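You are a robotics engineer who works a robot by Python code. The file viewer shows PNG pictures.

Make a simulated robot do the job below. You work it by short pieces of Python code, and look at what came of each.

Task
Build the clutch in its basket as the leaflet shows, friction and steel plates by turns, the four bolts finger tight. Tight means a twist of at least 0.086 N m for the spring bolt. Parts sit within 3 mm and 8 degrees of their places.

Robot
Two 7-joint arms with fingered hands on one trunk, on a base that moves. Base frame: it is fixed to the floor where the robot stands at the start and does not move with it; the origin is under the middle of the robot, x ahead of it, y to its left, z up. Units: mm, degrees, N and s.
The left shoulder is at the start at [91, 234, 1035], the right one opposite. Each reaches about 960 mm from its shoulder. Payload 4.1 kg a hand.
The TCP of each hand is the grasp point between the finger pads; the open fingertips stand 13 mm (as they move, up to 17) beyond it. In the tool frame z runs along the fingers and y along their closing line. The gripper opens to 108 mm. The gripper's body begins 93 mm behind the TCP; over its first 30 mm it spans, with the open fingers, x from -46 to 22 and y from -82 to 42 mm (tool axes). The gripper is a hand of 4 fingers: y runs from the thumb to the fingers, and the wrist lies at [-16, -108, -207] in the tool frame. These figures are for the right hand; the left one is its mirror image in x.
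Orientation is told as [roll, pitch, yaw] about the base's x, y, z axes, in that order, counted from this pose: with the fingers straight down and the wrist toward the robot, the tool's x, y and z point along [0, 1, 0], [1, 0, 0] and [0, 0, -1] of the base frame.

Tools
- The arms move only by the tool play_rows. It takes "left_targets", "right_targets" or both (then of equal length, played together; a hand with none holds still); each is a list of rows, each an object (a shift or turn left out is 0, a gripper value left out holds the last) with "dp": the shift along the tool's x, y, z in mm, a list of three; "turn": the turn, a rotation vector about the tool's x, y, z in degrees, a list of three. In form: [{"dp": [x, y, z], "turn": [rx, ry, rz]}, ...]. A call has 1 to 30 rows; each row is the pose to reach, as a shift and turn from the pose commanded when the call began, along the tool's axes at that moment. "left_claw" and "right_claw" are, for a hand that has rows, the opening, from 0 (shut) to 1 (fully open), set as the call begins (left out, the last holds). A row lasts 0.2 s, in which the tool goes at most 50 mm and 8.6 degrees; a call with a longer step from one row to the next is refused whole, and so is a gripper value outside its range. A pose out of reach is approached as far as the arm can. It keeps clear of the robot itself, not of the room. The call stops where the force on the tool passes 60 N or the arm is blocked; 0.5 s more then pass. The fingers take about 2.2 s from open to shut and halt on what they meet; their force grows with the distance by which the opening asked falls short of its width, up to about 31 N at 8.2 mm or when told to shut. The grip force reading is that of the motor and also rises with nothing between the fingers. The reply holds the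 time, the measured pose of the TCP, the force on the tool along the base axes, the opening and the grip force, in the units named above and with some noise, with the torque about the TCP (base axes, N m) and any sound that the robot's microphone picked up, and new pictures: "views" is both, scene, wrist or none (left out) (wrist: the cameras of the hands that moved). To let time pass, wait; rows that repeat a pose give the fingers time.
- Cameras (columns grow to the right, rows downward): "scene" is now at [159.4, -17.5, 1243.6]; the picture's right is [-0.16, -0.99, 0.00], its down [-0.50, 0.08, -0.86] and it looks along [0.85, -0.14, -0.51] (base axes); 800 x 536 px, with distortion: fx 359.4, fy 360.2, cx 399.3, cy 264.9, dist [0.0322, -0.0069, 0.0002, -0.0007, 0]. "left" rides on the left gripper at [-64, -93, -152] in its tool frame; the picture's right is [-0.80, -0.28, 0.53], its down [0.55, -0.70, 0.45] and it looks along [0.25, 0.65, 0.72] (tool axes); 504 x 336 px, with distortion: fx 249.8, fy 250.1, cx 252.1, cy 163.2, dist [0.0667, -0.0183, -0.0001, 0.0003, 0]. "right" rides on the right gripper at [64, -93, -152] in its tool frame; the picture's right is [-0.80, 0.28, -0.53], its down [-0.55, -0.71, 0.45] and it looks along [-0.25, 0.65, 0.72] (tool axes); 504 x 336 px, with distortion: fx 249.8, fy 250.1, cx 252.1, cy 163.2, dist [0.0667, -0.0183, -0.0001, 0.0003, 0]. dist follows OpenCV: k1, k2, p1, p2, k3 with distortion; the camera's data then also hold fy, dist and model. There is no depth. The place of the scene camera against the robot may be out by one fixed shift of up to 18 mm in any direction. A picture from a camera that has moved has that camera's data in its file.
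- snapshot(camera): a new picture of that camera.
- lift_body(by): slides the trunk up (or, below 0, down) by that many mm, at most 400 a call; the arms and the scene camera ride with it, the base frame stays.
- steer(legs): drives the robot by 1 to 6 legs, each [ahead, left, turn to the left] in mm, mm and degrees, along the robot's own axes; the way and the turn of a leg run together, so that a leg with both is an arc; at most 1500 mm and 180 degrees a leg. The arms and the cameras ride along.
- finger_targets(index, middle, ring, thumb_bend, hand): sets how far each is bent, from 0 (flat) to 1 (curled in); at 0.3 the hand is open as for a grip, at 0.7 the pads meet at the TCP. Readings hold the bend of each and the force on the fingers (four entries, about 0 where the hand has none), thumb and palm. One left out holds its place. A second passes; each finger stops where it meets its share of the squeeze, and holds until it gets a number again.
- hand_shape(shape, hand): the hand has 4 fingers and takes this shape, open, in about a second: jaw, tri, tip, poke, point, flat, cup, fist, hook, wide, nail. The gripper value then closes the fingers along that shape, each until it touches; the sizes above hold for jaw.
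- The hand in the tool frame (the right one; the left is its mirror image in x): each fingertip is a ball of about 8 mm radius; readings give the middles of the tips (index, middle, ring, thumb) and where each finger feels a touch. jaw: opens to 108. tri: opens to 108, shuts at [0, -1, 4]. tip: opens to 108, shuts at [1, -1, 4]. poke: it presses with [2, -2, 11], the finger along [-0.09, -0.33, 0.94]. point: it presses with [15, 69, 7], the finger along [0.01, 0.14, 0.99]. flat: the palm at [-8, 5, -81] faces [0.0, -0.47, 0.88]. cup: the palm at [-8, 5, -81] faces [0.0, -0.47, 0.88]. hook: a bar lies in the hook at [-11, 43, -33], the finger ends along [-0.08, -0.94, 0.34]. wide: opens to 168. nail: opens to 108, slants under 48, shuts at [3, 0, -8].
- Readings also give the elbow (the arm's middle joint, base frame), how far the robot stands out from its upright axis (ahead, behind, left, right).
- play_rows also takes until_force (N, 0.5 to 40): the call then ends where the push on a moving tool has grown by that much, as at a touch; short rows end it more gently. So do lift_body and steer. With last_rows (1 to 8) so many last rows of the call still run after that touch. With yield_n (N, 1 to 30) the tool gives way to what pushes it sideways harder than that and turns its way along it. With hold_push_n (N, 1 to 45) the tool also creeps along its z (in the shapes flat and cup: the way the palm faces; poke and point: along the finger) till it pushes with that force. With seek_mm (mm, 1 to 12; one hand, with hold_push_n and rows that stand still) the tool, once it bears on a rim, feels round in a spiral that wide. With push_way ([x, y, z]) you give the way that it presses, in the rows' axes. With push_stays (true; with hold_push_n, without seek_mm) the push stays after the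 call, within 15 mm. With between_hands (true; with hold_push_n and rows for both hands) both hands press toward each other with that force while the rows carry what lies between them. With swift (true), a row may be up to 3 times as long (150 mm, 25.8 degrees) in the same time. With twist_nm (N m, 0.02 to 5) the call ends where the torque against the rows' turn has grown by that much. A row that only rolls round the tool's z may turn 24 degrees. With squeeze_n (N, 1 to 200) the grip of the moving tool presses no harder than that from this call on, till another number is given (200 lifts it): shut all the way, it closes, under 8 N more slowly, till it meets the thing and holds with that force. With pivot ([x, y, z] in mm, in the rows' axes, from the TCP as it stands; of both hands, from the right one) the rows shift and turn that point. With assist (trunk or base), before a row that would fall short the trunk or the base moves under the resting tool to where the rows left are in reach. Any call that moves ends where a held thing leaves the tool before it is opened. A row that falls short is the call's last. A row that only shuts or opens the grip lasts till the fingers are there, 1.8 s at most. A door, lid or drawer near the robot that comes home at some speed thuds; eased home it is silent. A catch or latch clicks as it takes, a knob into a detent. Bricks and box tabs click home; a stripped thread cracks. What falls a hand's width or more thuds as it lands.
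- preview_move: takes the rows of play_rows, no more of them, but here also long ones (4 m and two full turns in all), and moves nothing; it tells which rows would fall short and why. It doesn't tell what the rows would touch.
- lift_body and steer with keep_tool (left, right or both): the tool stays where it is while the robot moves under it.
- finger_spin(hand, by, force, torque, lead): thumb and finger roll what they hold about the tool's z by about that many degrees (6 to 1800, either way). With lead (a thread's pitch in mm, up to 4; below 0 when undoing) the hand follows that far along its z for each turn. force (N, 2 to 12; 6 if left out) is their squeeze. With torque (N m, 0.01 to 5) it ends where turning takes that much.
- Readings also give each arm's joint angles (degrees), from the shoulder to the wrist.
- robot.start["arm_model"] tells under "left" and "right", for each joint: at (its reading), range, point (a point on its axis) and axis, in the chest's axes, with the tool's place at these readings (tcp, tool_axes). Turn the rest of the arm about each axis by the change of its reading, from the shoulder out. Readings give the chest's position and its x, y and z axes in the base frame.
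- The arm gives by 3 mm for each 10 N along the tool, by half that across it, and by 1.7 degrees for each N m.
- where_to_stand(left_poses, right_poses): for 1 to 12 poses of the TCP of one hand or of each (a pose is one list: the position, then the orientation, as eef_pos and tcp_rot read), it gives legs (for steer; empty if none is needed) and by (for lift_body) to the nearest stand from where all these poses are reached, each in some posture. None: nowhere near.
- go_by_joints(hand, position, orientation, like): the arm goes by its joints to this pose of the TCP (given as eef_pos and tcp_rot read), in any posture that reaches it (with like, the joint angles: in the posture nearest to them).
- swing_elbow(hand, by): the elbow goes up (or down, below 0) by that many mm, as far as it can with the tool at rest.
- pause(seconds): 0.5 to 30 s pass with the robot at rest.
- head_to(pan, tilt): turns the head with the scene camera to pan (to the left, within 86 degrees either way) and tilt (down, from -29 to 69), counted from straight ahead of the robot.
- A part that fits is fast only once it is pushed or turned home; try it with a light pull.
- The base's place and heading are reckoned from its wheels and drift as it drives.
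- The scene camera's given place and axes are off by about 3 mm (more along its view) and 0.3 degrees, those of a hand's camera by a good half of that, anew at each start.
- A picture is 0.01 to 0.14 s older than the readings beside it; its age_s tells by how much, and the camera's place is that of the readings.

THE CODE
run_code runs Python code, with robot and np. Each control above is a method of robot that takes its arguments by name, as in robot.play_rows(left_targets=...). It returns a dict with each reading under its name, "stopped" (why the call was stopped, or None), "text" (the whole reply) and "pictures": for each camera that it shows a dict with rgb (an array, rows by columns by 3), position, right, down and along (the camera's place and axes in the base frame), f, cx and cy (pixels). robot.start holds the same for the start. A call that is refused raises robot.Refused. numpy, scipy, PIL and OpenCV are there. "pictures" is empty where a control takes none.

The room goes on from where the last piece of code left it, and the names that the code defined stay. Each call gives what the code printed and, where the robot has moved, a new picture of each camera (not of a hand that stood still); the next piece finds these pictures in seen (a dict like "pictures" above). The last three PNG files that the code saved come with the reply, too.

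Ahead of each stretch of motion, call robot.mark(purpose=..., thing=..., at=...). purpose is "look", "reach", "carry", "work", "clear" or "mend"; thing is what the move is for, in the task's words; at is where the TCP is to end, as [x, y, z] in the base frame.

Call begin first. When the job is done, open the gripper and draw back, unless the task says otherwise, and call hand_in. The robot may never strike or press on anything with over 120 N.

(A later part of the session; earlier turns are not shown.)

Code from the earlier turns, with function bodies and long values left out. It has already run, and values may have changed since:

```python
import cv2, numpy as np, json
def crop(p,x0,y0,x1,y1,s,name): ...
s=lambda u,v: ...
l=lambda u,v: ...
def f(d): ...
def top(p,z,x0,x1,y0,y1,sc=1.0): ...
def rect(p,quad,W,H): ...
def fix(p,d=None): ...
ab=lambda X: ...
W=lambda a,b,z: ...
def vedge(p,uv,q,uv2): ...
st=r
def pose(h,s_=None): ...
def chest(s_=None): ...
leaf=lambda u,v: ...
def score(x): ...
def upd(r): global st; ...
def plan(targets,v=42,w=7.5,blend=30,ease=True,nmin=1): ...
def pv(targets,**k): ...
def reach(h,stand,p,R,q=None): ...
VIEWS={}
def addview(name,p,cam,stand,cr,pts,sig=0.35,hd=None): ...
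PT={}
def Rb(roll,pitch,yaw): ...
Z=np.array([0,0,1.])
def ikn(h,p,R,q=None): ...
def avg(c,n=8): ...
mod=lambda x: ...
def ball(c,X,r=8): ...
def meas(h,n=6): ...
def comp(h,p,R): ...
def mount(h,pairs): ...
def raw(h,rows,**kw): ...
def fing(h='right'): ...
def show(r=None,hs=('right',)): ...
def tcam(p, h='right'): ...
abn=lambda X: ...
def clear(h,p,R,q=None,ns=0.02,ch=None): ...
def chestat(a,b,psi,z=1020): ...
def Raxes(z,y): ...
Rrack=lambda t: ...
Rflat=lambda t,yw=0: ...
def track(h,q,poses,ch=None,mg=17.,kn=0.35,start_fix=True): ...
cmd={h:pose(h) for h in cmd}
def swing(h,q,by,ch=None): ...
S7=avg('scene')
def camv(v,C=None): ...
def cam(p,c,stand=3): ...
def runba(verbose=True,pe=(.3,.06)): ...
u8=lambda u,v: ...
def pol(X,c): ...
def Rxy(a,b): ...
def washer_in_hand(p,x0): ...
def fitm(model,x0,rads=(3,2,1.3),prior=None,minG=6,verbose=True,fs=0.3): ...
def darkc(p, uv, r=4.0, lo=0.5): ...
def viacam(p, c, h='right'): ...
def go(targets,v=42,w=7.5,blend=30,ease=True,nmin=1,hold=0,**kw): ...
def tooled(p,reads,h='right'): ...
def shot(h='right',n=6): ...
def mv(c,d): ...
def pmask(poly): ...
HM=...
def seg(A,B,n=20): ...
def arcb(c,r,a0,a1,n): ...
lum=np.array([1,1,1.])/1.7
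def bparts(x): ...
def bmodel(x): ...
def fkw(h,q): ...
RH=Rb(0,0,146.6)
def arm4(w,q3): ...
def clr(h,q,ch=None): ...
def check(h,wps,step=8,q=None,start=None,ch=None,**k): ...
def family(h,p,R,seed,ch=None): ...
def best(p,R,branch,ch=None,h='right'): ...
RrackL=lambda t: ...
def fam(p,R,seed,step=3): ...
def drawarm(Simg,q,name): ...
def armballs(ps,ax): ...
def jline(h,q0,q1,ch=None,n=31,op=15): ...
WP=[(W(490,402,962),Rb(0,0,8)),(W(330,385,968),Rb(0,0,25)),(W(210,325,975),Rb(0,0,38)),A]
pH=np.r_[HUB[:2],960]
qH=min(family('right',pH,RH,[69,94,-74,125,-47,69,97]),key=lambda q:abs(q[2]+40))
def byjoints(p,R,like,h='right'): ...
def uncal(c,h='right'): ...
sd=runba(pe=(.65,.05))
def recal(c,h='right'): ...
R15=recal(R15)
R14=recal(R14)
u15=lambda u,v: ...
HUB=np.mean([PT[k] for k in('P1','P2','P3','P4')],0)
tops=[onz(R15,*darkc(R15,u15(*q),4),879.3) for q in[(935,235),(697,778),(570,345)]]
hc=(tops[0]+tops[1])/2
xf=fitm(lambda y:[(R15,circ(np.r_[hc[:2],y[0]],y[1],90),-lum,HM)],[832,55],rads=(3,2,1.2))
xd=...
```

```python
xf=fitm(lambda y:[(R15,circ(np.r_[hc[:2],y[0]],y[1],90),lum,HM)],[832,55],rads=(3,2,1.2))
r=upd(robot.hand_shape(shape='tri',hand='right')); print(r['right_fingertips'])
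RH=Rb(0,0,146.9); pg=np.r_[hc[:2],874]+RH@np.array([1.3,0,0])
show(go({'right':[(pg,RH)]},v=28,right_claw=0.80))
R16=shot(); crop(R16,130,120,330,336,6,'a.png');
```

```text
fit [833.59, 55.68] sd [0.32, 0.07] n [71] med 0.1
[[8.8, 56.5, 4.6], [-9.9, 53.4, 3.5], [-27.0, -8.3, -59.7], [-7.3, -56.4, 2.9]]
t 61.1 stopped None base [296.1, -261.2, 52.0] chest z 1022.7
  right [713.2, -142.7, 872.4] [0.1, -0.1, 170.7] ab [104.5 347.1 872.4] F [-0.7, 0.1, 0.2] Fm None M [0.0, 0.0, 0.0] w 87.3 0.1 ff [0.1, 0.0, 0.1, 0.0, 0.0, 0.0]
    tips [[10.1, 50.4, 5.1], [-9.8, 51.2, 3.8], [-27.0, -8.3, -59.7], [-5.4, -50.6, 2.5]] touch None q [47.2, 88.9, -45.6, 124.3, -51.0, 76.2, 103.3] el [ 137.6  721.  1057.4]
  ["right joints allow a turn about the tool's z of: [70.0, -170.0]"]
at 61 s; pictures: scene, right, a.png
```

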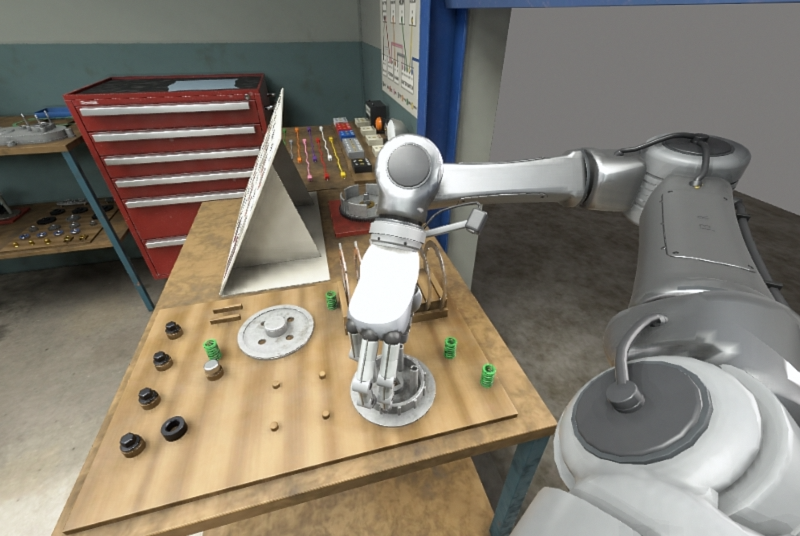

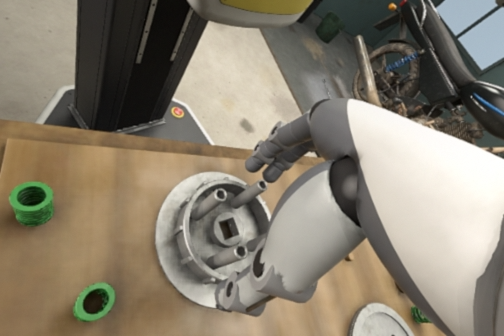

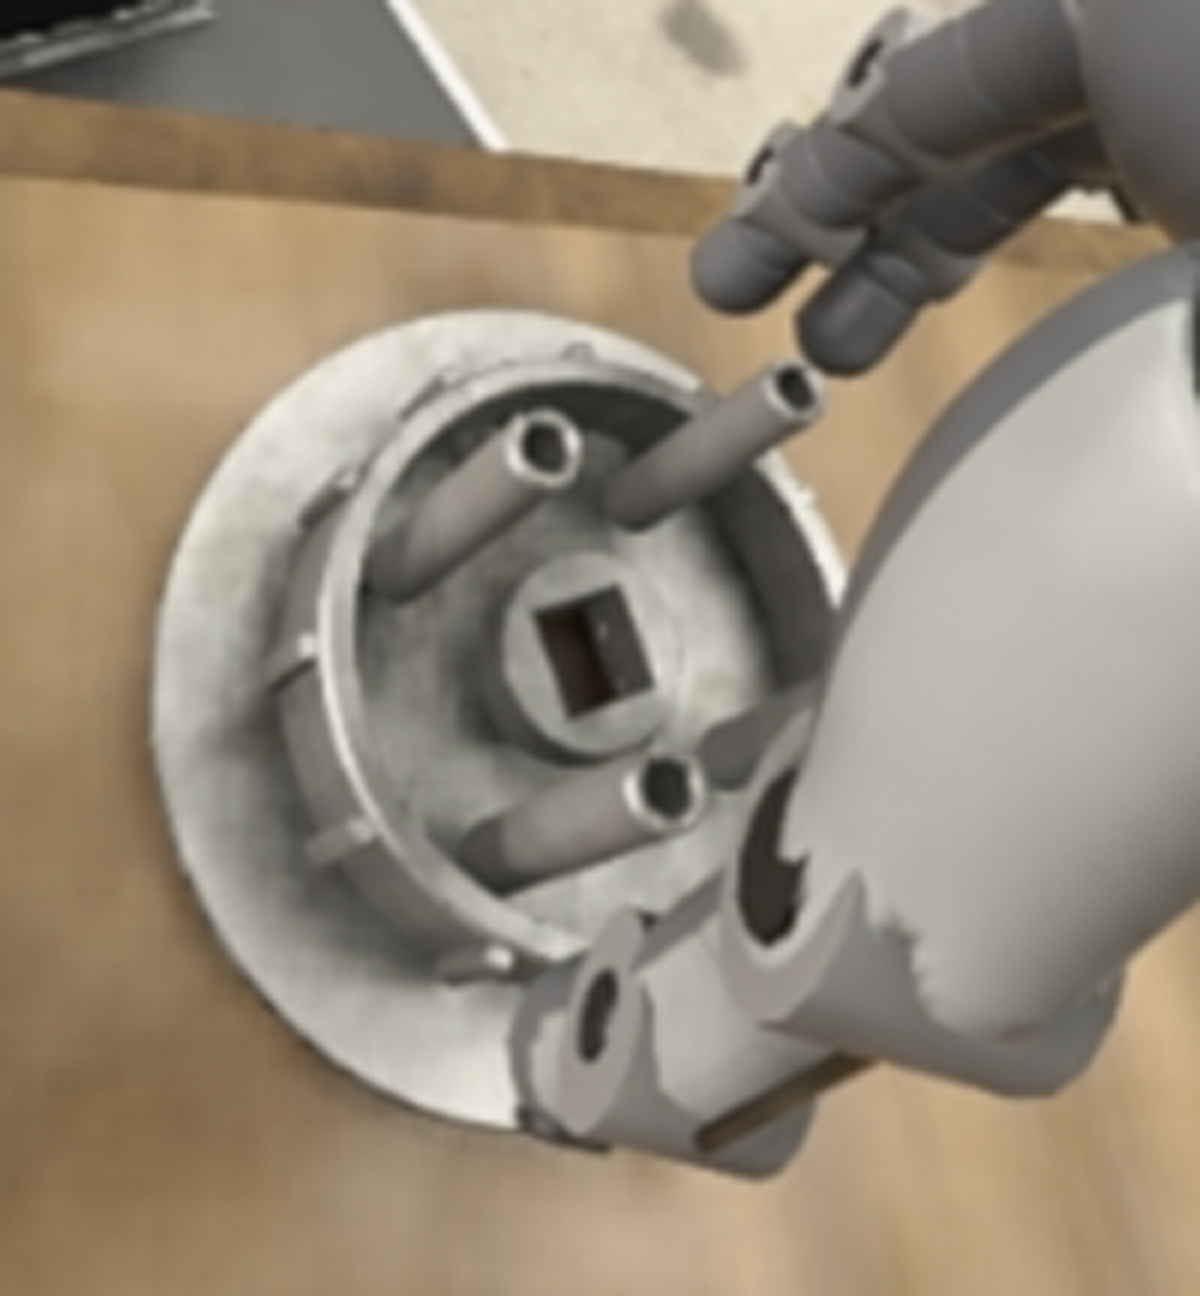

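```python
def Rv(a): return Rot.from_rotvec(np.radians(a)).as_matrix()
def hubcurves(c0,Rh):
    # c0: centre at the underside, Rh: columns x (toward a post), y, z up
    P=lambda x,y,z:c0+Rh@np.array([x,y,z])
    return dict(fl=circ(P(0,0,3.6),55.7,90,Rh),dr=circ(P(0,0,19.3),37.1,72,Rh),posts=[circ(P(28*np.cos(a),28*np.sin(a),49.4),3.0,14,Rh) for a in np.radians([0,90,180,270])],
        sq=[seg(P(10.6*np.cos(a),10.6*np.sin(a),13.6),P(10.6*np.cos(a+np.pi/2),10.6*np.sin(a+np.pi/2),13.6),9)[1:-1] for a in np.radians([0,90,180,270])])
RT=np.diag([1,-1,-1.])  # z up, in the tool frame
HT=pmask([(504,150),(350,92),(312,96),(278,122),(245,155),(246,176),(285,182),(262,235),(248,262),(214,275),(212,312),(262,320),(282,300),(316,306),(365,240),(470,336),(504,336)])
def hubmodel(c,y,R0_,mask,posts=(0,1,2,3)):
    h_=hubcurves(y[:3],Rv(y[3:6])@R0_)
    return [(c,h_['fl'],None,mask),(c,h_['dr'],-lum,mask)]+[(c,h_['posts'][i],-lum,mask) for i in posts]+[(c,q,-lum,mask) for q in h_['sq']]
def hub_in_hand(c,x0,posts=(0,1,3),prior=(2,2,1,3,3,3),name=None,rads=(2.5,1.6,1.2)):
    ct=tcam(c['raw']); x=fitm(lambda y:hubmodel(ct,y,RT,HT,posts),x0,prior=prior,rads=rads)
    if name: overlay(ct,[m[1] for m in hubmodel(ct,x,RT,HT,posts)],s=6,name=name)
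    return x
xh=hub_in_hand(R16,[-1.3,0,43.5,0,0,0],name='a.png')
r=raw('right',[dict(dp=[0,0,0])],right_claw=0.45,squeeze_n=12); show(r)
R17=shot(); xh=hub_in_hand(R17,xh,name='b.png')
```

```text
fit [-1.39, 0.09, 41.66, 0.09, -0.17, -0.38] sd [0.1, 0.15, 0.28, 0.15, 0.19, 0.28] n [57, 41, 14, 14, 14, 7, 7, 7, 7] med 0.19
t 63.0 stopped stopped in row 1 (right hand): the held thing left the tool; the commanded pose is now the measured one base [296.1, -261.2, 52.0] chest z 1022.7
  right [713.2, -142.8, 872.7] [0.1, 0.0, 170.7] ab [104.5 347.2 872.7] F [1.2, 0.1, -0.5] Fm [-0.28, 0.08, 0.2] M [-0.03, 0.01, -0.02] w 48.3 0.1 ff [0.1, 0.0, 0.1, 0.0, 0.1, 0.0]
    tips [[10.2, 31.0, 5.2], [-10.4, 31.8, 3.5], [-27.0, -8.3, -59.7], [-3.0, -32.5, 2.2]] touch None q [47.2, 88.9, -45.5, 124.3, -51.0, 76.2, 103.3] el [ 137.6  721.  1057.4]
  ["right joints allow a turn about the tool's z of: [70.0, -170.0]", 'stopped in row 1 (right hand): the held thing left the tool; the commanded pose is now the measured one']
fit [-2.64, 1.21, 41.83, -2.44, -0.5, -0.44] sd [0.21, 0.27, 0.49, 0.3, 0.35, 0.6] n [34, 19, 7, 3, 8, 1, 2, 0, 0] med 0.47
at 63 s; pictures: scene, right, a.png, b.png
```

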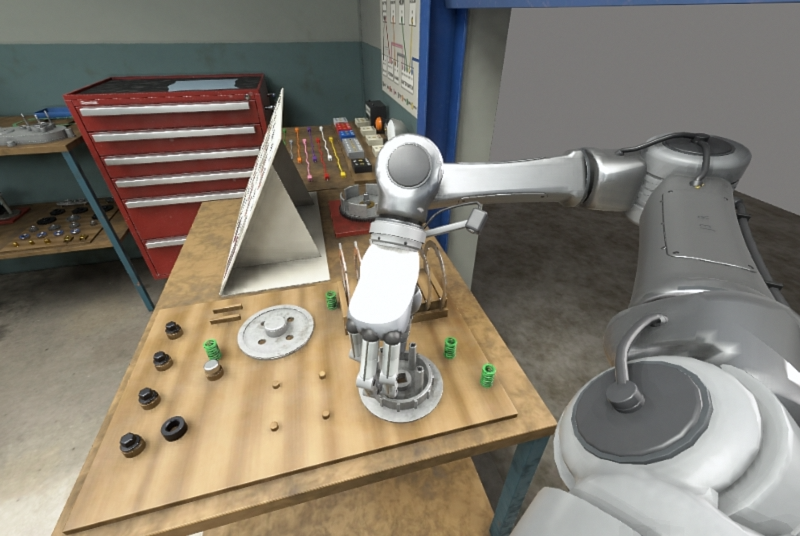

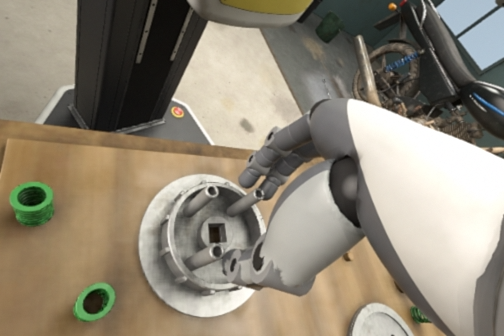

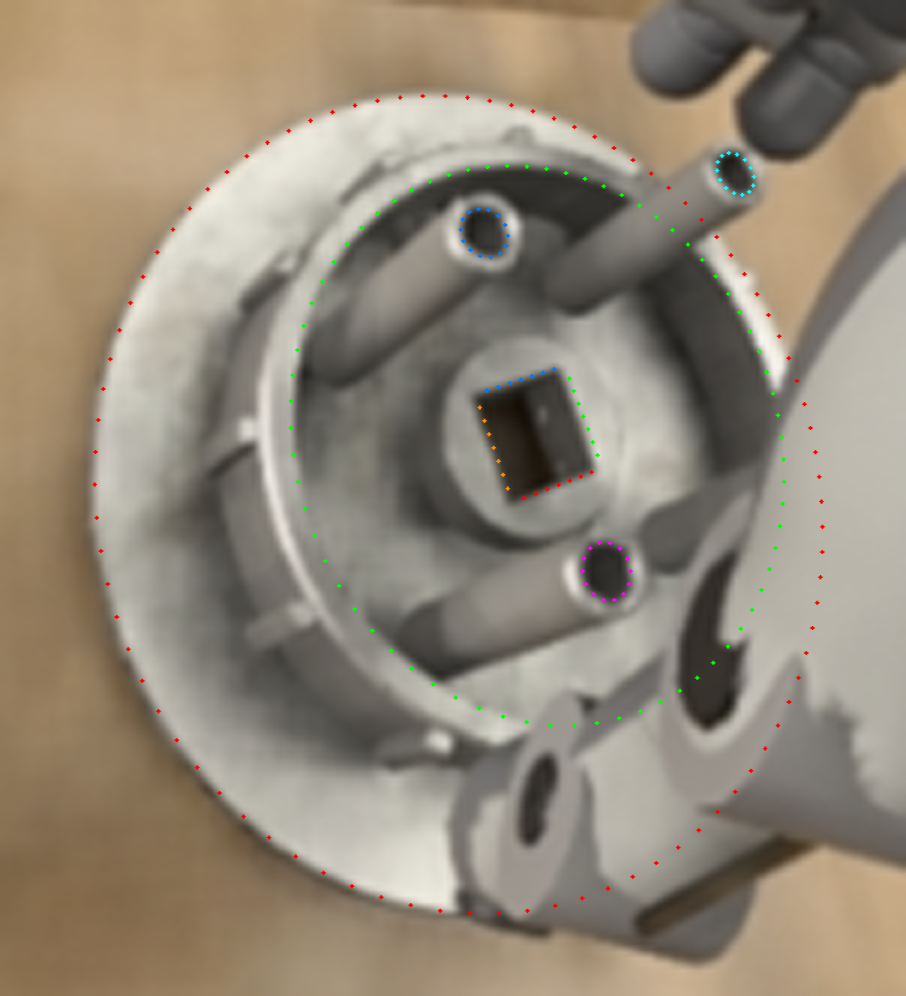

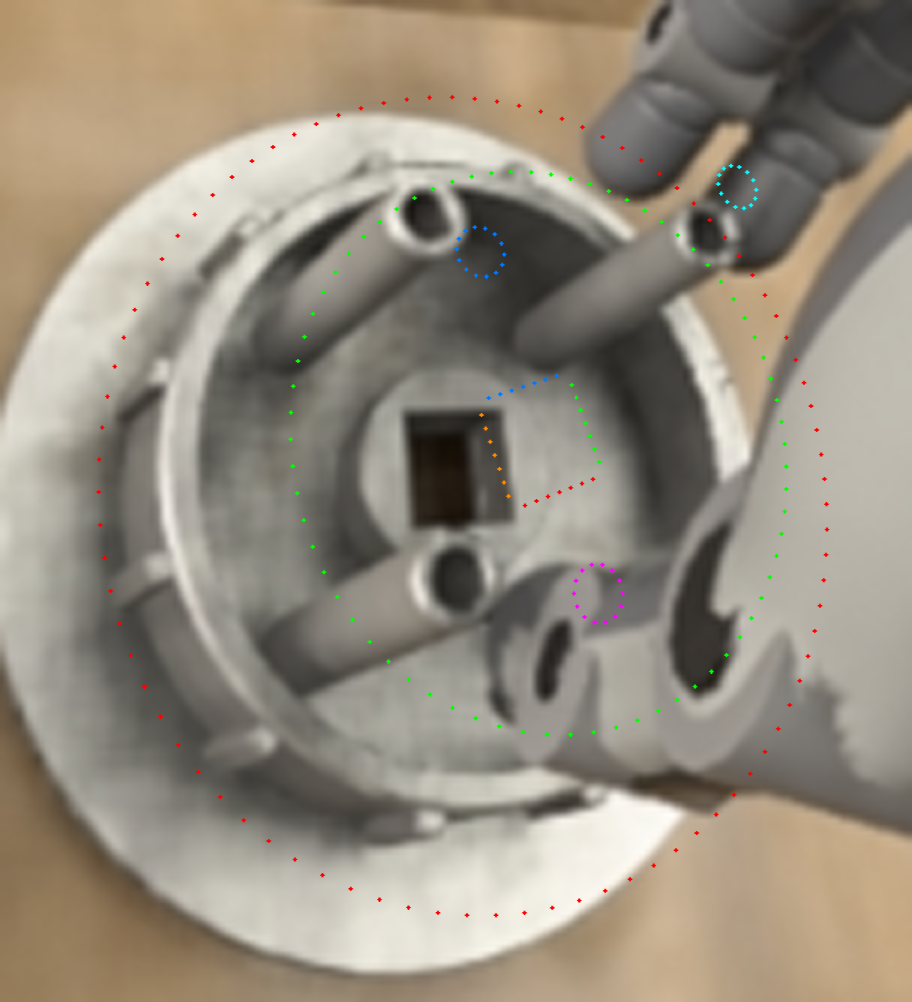

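```python
xh=hub_in_hand(R17,[8,-4,41.7,0,0,19],prior=(4,4,.5,.3,.3,6),rads=(4,3,2,1.2),name='a.png')
hc2=R17['tp']+R17['tR']@xh[:3]; print(ab(hc2),'post dir',146.9-xh[5])
S17=avg('scene'); crop(S17,320,250,470,430,7,'b.png')
crop(S7,170,280,310,400,8,'c.png');
```

```text
fit [9.18, -4.85, 41.79, 0.12, 0.02, 18.35] sd [0.17, 0.27, 0.38, 0.23, 0.22, 0.43] n [23, 34, 4, 4, 9, 6, 1, 6, 0] med 0.38
[102.2 358.  829.8] post dir 128.55458663141422
at 63 s; pictures: a.png, b.png, c.png
```

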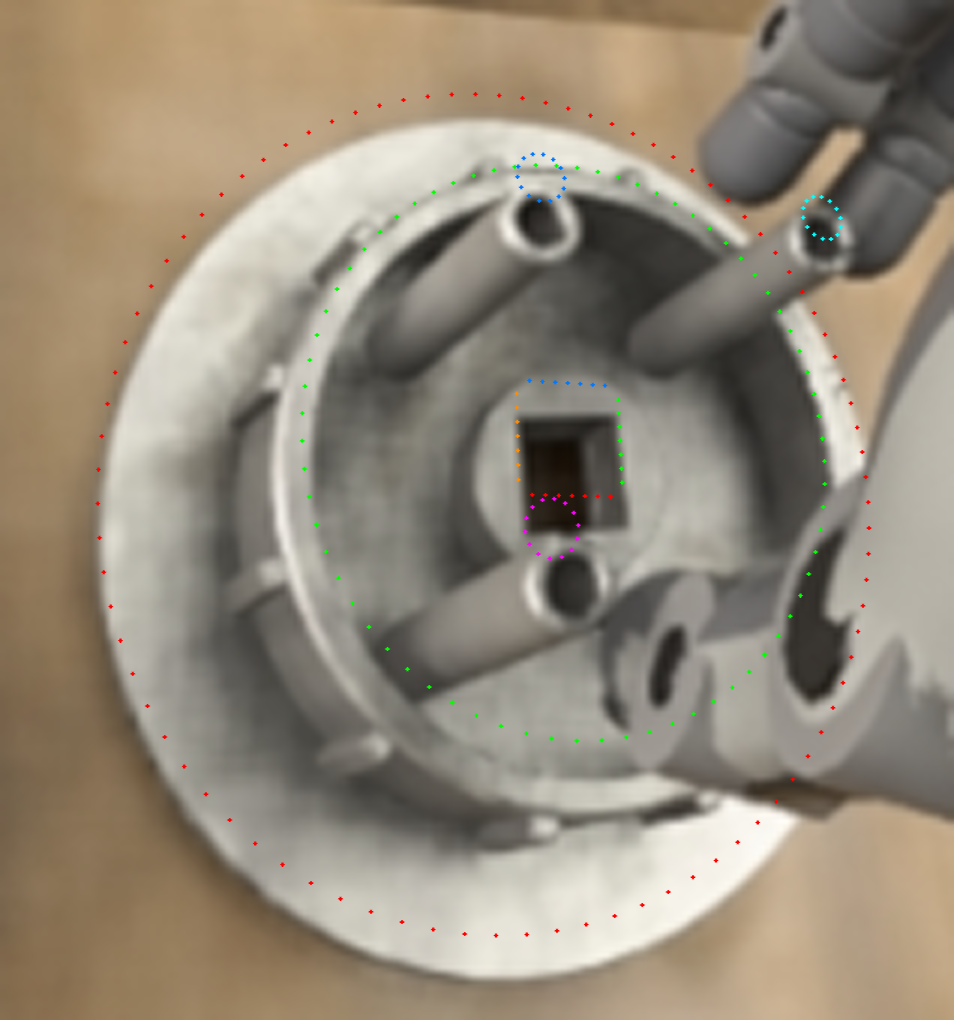

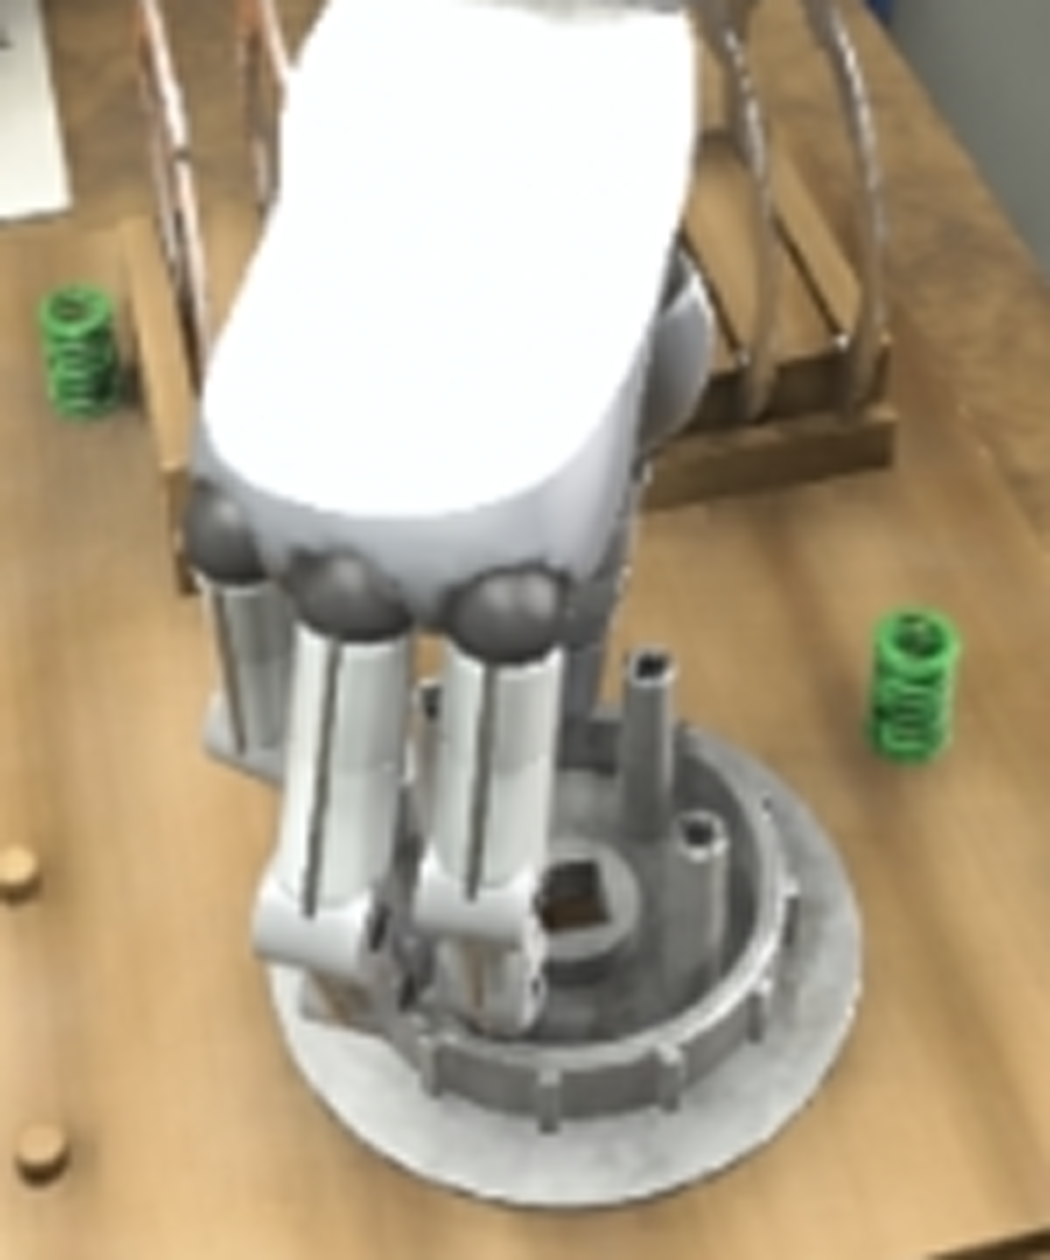

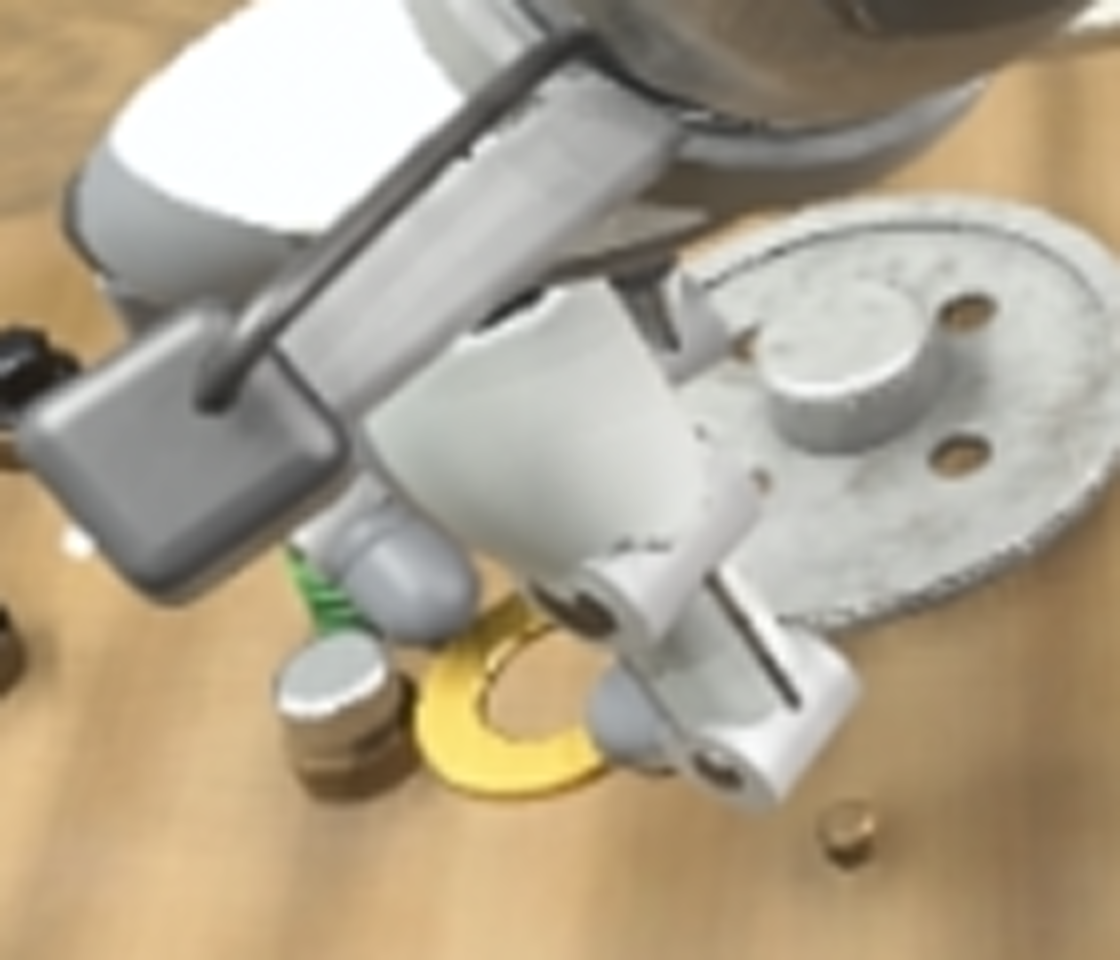

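```python
ct=tcam(R17['raw']); zt=41.7-49.4
pp=[onz(ct,*darkc(R17,q,4),zt) for q in[(212,191.5),(259,194),(216.5,252)]]; print(pp)
c_=(pp[1]+pp[2])/2; d_=pp[1]-pp[2]; x0=[c_[0],c_[1],41.7,0,0,np.degrees(np.arctan2(-d_[0],d_[1]))]; print(x0)
xh=hub_in_hand(R17,x0,prior=(2,2,.5,.3,.3,3),name='a.png')
hc2=R17['tp']+R17['tR']@xh[:3]; print(ab(hc2),'post dir',146.9-xh[5])
cs_=cam(S17,'scene')
def intool(c,sh): 
    q=dict(c); q['position']=sh['tR'].T@(c['position']-sh['tp']); q['right'],q['down'],q['along']=Rof(c)@sh['tR']; return q
cst=intool(cs_,R17); print('scene cam in tool',cst['position'])
for n,uv,xs in[('ringPIP',(250,735),(-27,-30,-33)),('ringMCP',(232,532),(-27,-30,-33)),('midPIP',(318,925),(-9,-11,-13)),('midMCP',(347,597),(-9,-11,-13)),('idxPIP',(478,905),(9,11,13)),('idxMCP',(508,610),(9,11,13))]:
    o,d=ray(cst,*un(*uv,320,250,7)); print(n,[o+d*(x_-o[0])/d[0] for x_ in xs])
print(proj(cst,st['right_fingertips'])*7-np.array([320,250])*7)
```

```text
[array([34.2, -1.1, -7.7]), array([-0.2, 18.8, -7.7]), array([ 14.9, -35.7,  -7.7])]
[np.float64(7.356141675266603), np.float64(-8.474138623027208), 41.7, 0, 0, np.float64(15.518914897399611)]
fit [6.39, -8.28, 41.92, 0.01, -0.05, 14.78] sd [0.09, 0.11, 0.2, 0.13, 0.15, 0.27] n [64, 48, 14, 14, 14, 7, 7, 7, 7] med 0.19
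[106.6 357.5 829.7] post dir 132.11971796985185
scene cam in tool [ 104.9  278.6 -364.7]
ringPIP [array([-27. ,  43.3, -59.8]), array([-30. ,  38. , -52.9]), array([-33. ,  32.6, -45.9])]
ringMCP [array([ -27. ,   42.6, -102.6]), array([-30. ,  37.2, -96.6]), array([-33. ,  31.9, -90.7])]
midPIP [array([ -9. ,  60.5, -42.7]), array([-11. ,  56.7, -37.1]), array([-13. ,  52.8, -31.4])]
midMCP [array([ -9. ,  43. , -95.6]), array([-11. ,  38.8, -90.9]), array([-13. ,  34.7, -86.2])]
idxPIP [array([  9. ,  39.9, -29.7]), array([ 11. ,  44.9, -36.7]), array([ 13. ,  49.9, -43.6])]
idxMCP [array([  9. ,  24.3, -80.7]), array([ 11. ,  29.6, -86.6]), array([ 13. ,  34.9, -92.5])]
[[503.6 994.5]
 [389.  958.1]
 [374.3 509.9]
 [552.6 691.1]]
at 63 s; pictures: a.png
```

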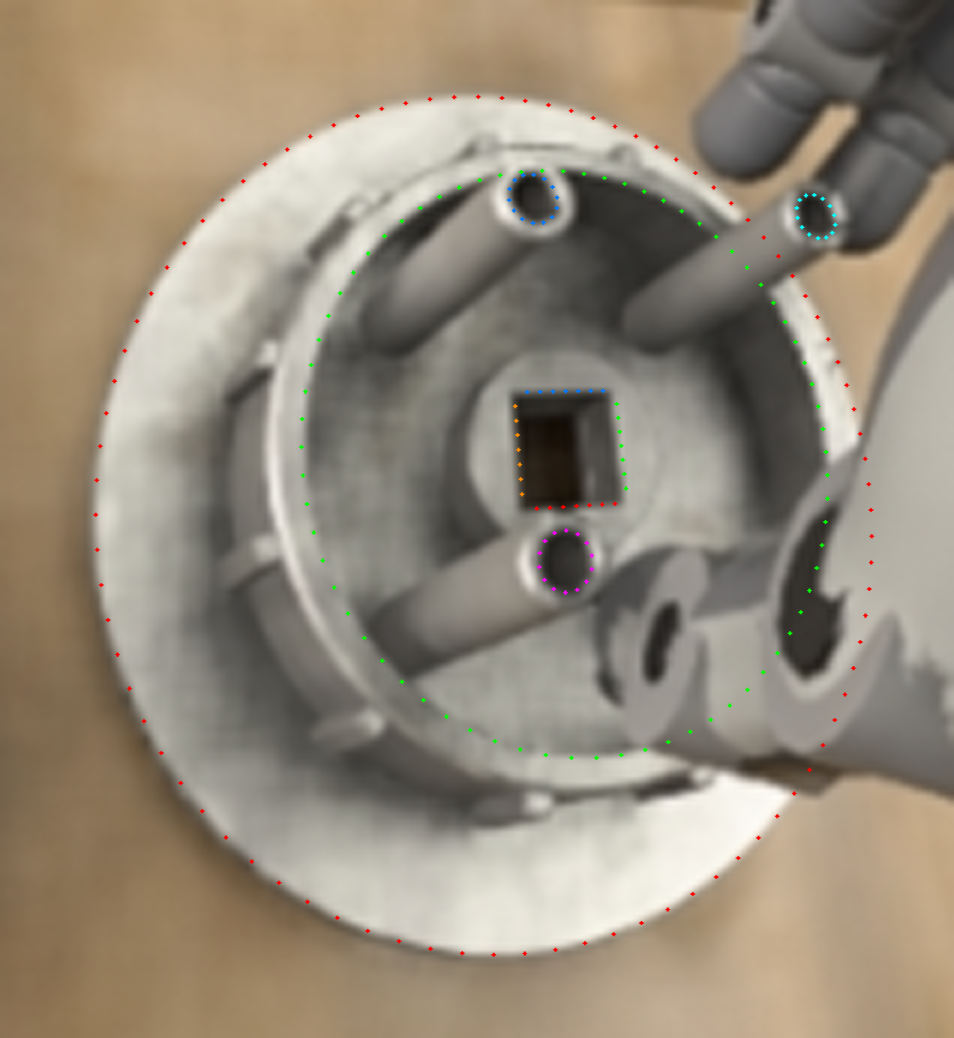

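```python
robot.mark(purpose='mend',thing='hub',at=np.r_[hc2[:2],850].round().tolist())
t_=np.array([6.39,-8.28,41.9-20.2])+Rv([0,0,12])@np.array([0.3,0,0])
rows=[dict(dp=(t_*[u,u,w]).tolist(),turn=[0,0,12*u]) for u,w in[(0,0),(0,0),(0.15,0),(0.45,0.05),(0.8,0.15),(1,0.35),(1,0.65),(1,0.88),(1,1)]]
r=raw('right',rows,right_claw=0.92,until_force=6); show(r)
R18=shot(); xh=hub_in_hand(R18,[-0.3,0,20.2,0,0,2.8],posts=(0,3),prior=(2,2,1,.5,.5,3),name='a.png')
```

```text
t 66.0 stopped None base [296.1, -261.2, 52.0] chest z 1022.7
  right [721.4, -151.7, 850.0] [0.3, -0.1, 158.6] ab [108.4 358.7 850. ] F [-0.1, 0.3, -0.8] Fm None M [0.0, -0.02, 0.0] w 100.6 0.1 ff [0.0, 0.2, 0.0, 0.0, 0.0, 0.0]
    tips [[10.4, 56.8, 4.6], [-9.0, 57.3, 3.8], [-27.0, -8.3, -59.7], [-7.2, -56.6, 3.0]] touch None q [40.7, 95.0, -45.7, 126.4, -51.6, 66.0, 106.2] el [ 110.8  747.8 1077.4]
  ["right joints allow a turn about the tool's z of: [60.0, -180.0]"]
fit [-0.6, 0.19, 19.76, -0.04, -0.34, 3.43] sd [0.11, 0.24, 0.5, 0.3, 0.24, 0.74] n [45, 37, 14, 0, 7, 7, 7, 7] med 0.19
at 66 s; pictures: scene, right, a.png
```

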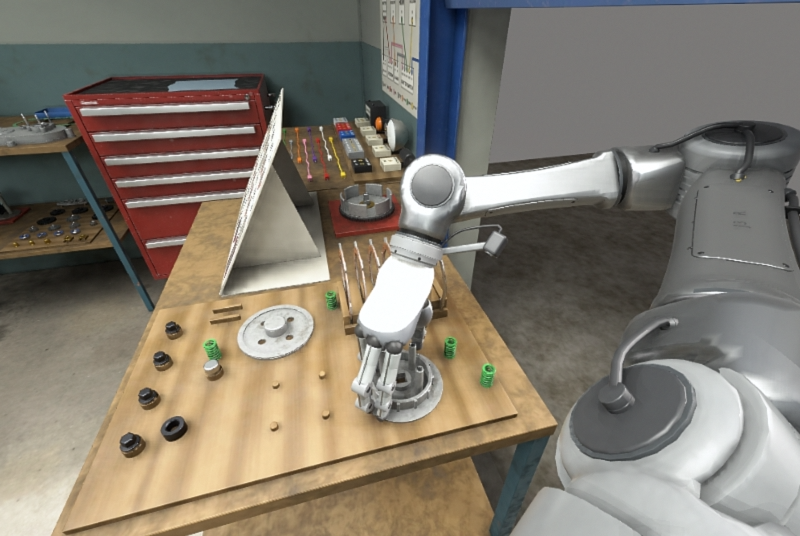

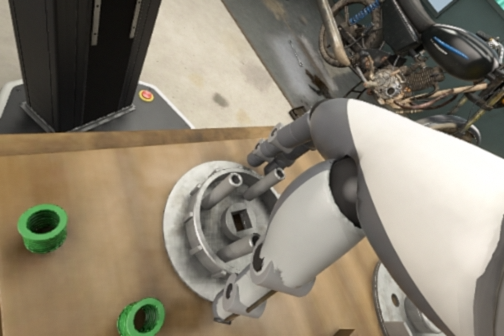

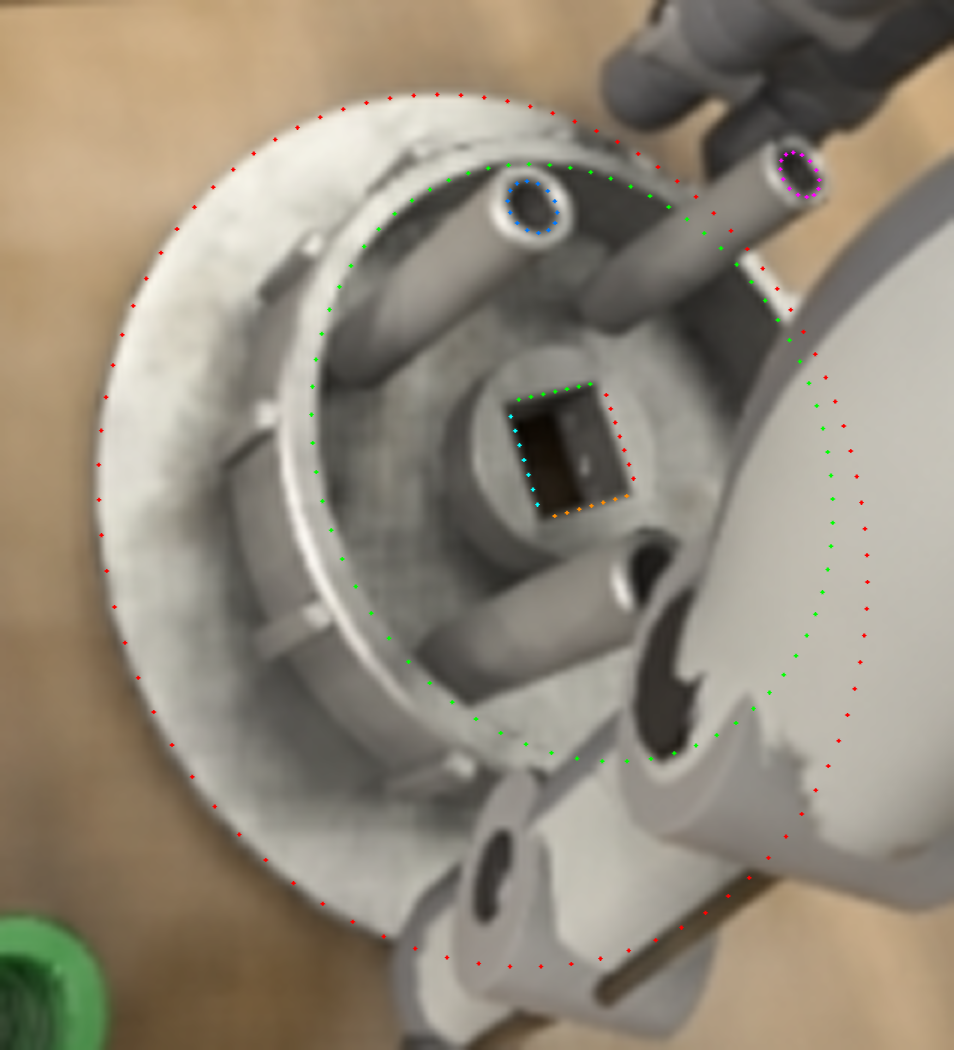

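```python
robot.mark(purpose='reach',thing='hub',at=cmd['right'][0].round().tolist())
r=raw('right',[dict(dp=[0,0,0.7])]*3,right_claw=0.60,squeeze_n=14); show(r)
R18=shot(); xh=hub_in_hand(R18,xh,posts=(0,3),prior=(2,2,1,1,1,3),name='a.png')
```

```text
t 67.7 stopped None base [296.1, -261.2, 52.0] chest z 1022.7
  right [719.9, -152.4, 849.0] [0.3, 0.0, 158.6] ab [106.7 358.7 849. ] F [-0.4, 0.3, -0.2] Fm [-0.13, -0.17, 0.09] M [0.03, -0.04, -0.03] w 78.0 13.9 ff [6.5, 6.1, 0.0, 0.0, 12.4, 0.2]
    tips [[9.7, 46.2, 5.4], [-9.2, 44.6, 3.8], [-27.0, -6.8, -67.7], [-4.6, -45.4, 2.6]] touch [[9.3, 41.1, 4.5], [-8.6, 39.8, 4.5], None, [-4.3, -40.4, 3.5]] q [40.6, 95.0, -45.8, 126.5, -51.7, 65.9, 106.1] el [ 110.8  747.8 1077.4]
  ["right joints allow a turn about the tool's z of: [60.0, -180.0]"]
fit [0.53, 0.48, 18.8, -0.37, -0.38, 3.57] sd [0.1, 0.25, 0.47, 0.36, 0.22, 0.81] n [46, 37, 14, 0, 7, 7, 7, 7] med 0.19
at 68 s; pictures: scene, right, a.png
```

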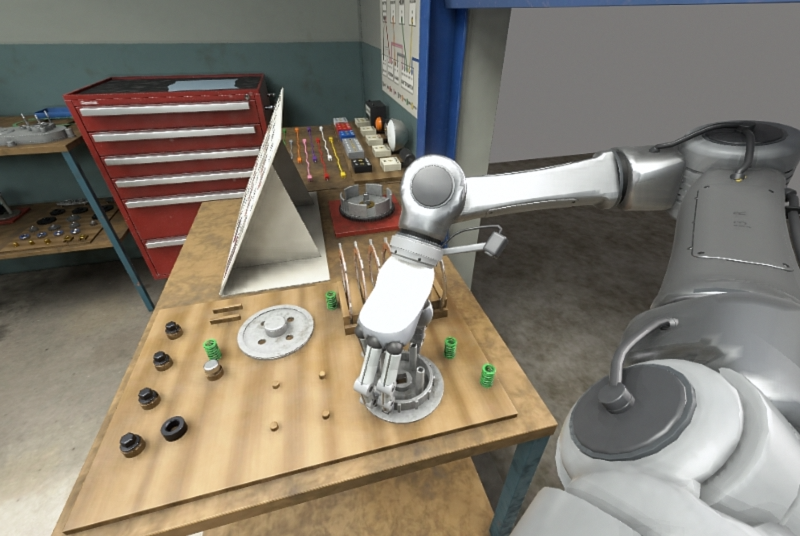

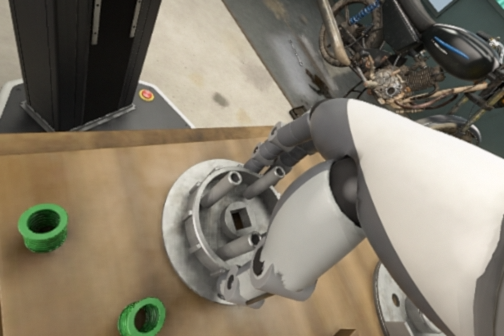

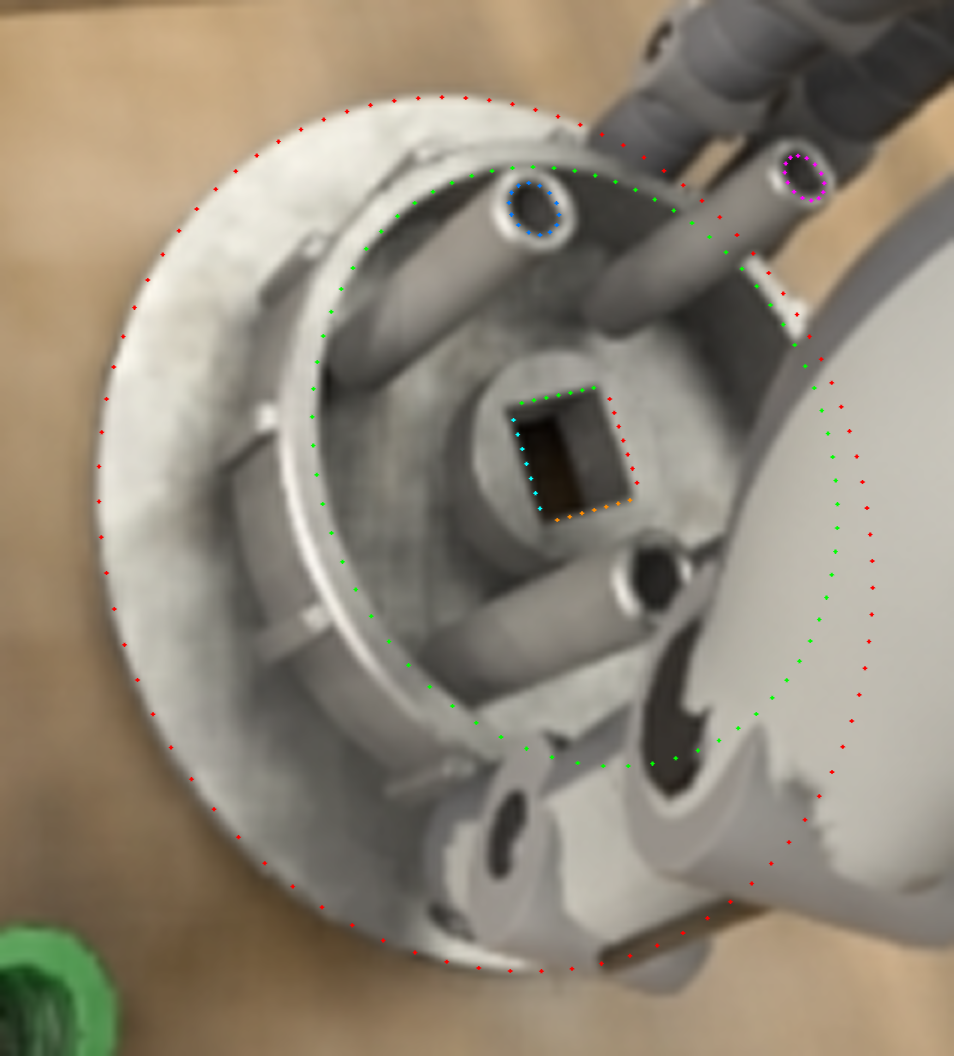

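```python
p0,R0c=cmd['right']; YH=49
WP=[(p0+30*Z,R0c),(W(110,362,975),Rb(0,0,128)),(W(190,385,988),Rb(0,0,108)),(W(370,401,988),Rb(0,0,72)),(W(480,401,975),Rb(0,0,55)),(W(575,401,940),Rb(0,0,YH))]
q=check('right',WP,step=8); q=check('right',[(W(608.7,401,905),Rb(0,0,YH)),(W(608.7,401,871),Rb(0,0,YH))],step=0,q=q,start=WP[-1])
robot.mark(purpose='carry',thing='hub',at=W(608.7,401,872).round().tolist())
show(go({'right':[WP[0]]},v=14)); Rx=shot(n=3); xh=hub_in_hand(Rx,xh,posts=(0,3),prior=(2,2,1,3,3,3))
```

```text
0 [107.7 357.4 862.2] [ 41.6  95.6 -45.  126.5 -50.5  66.8 106.6] 0 el [ 108.   746.7 1081.4] {'rack': 28}
8 [110.7 361.4 957.1] [ 48.9 101.7 -39.3 124.9 -40.5  72.3 113.4] 0 el [  87.   753.  1124.2] {}
16 [174.2 380.3 985.3] [ 48.3 107.3 -39.8 116.3 -38.6  70.5 117.8] 0 el [  60.6  763.1 1147.8] {'door': 40}
24 [257.3 391.  988. ] [ 49.6 104.1 -41.1 105.1 -44.9  69.1 128. ] 0 el [  76.1  757.5 1134.7] {'door': 41}
32 [344.5 398.7 988. ] [ 54.5  97.9 -43.3  92.8 -55.   69.  140.6] 0 el [ 106.8  740.3 1114.2] {'door': 37}
40 [438.6 401.  979.9] [ 61.6  89.3 -47.3  77.9 -66.4  69.6 150.3] 0 el [ 148.6  704.8 1094. ] {'door': 40}
48 [530.4 401.  956.4] [ 67.4  78.8 -51.1  58.6 -73.6  69.7 149.8] 0 el [ 191.8  650.6 1074.9] {}
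52 [575. 401. 940.] [ 70.4  72.3 -52.7  45.5 -75.3  69.7 145.2] 0 el [ 213.2  612.1 1066. ] {}
worst {'leaf': 100, 'rack': 28, 'door': 37, 'post': 69, 'bench': 68} err 0.0 dq 3.6 end q [ 70.4  72.3 -52.7  45.5 -75.3  69.7 145.2] el [ 213.2  612.1 1066. ]
worst {'leaf': 117, 'rack': 73, 'door': 81, 'post': 45, 'bench': 76} err 0.0 dq 3.0 end q [ 67.7  65.  -52.6  33.5 -74.   66.  136. ] el [ 228.4  577.  1031.8]
t 69.0 stopped None base [296.1, -261.2, 52.0] chest z 1022.7
  right [720.4, -151.4, 879.3] [0.3, -0.1, 158.7] ab [107.6 358.  879.3] F [0.5, 0.3, -1.8] Fm None M [0.0, -0.01, 0.03] w 77.5 13.6 ff [6.3, 5.9, 0.0, 0.1, 12.6, 0.0]
    tips [[9.3, 46.4, 4.8], [-9.2, 44.6, 3.8], [-27.5, -4.3, -70.7], [-4.6, -45.4, 2.6]] touch [[9.9, 40.9, 5.4], [-8.3, 40.3, 4.0], None, [-4.0, -39.5, 2.8]] q [43.2, 96.3, -43.8, 126.3, -48.6, 68.6, 107.5] el [ 106.3  748.  1088. ]
  ["right joints allow a turn about the tool's z of: [70.0, -180.0]"]
fit [1.0, 0.04, 18.13, 0.06, 0.15, 2.06] sd [0.13, 0.33, 0.52, 0.38, 0.24, 0.82] n [42, 37, 14, 0, 7, 7, 7, 7] med 0.24
at 69 s; pictures: scene, right
```

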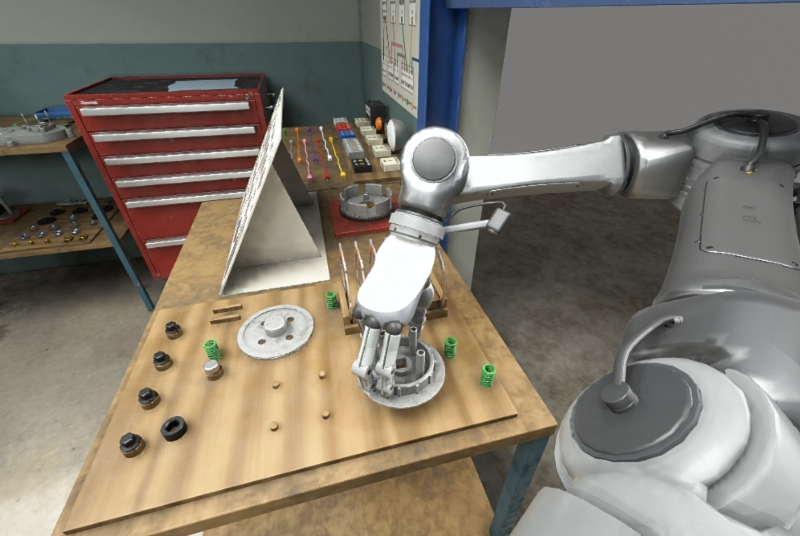

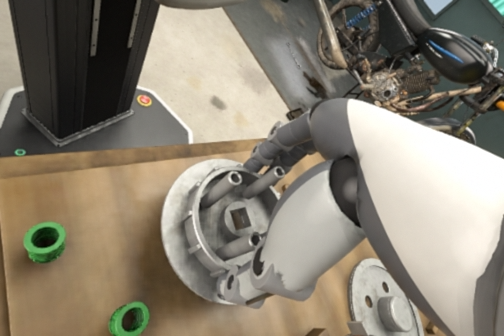

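```python
WP[-1]=(W(583,405,925),Rb(0,0,47.5))
show(go({'right':WP[1:]},v=36))
R19=shot(); xh=hub_in_hand(R19,xh,posts=(0,3),prior=(2,2,1,3,3,3)); crop(R19,60,80,330,336,5,'a.png');
```

```text
t 74.1 stopped None base [296.1, -261.2, 52.0] chest z 1023.0
  right [1174.7, -1.0, 922.8] [0.2, 0.2, 71.4] ab [583.8 405.4 922.8] F [-0.3, -0.3, -1.6] Fm None M [0.0, -0.01, -0.01] w 77.4 13.8 ff [6.3, 5.9, 0.0, 0.0, 12.6, 0.0]
    tips [[9.3, 46.4, 4.8], [-9.2, 44.6, 3.8], [-27.5, -4.3, -70.7], [-4.6, -45.4, 2.6]] touch [[9.5, 41.0, 5.3], [-8.4, 40.6, 4.2], None, [-4.3, -40.0, 2.6]] q [68.9, 71.6, -51.5, 44.6, -76.3, 68.5, 145.4] el [ 214.5  611.4 1061.3]
  ["right joints allow a turn about the tool's z of: [10.0, -20.0]"]
fit [1.34, -0.23, 17.48, 0.41, 0.1, 0.69] sd [0.12, 0.24, 0.45, 0.32, 0.26, 0.71] n [46, 38, 14, 0, 5, 7, 1, 7] med 0.18
at 74 s; pictures: scene, right, a.png
```

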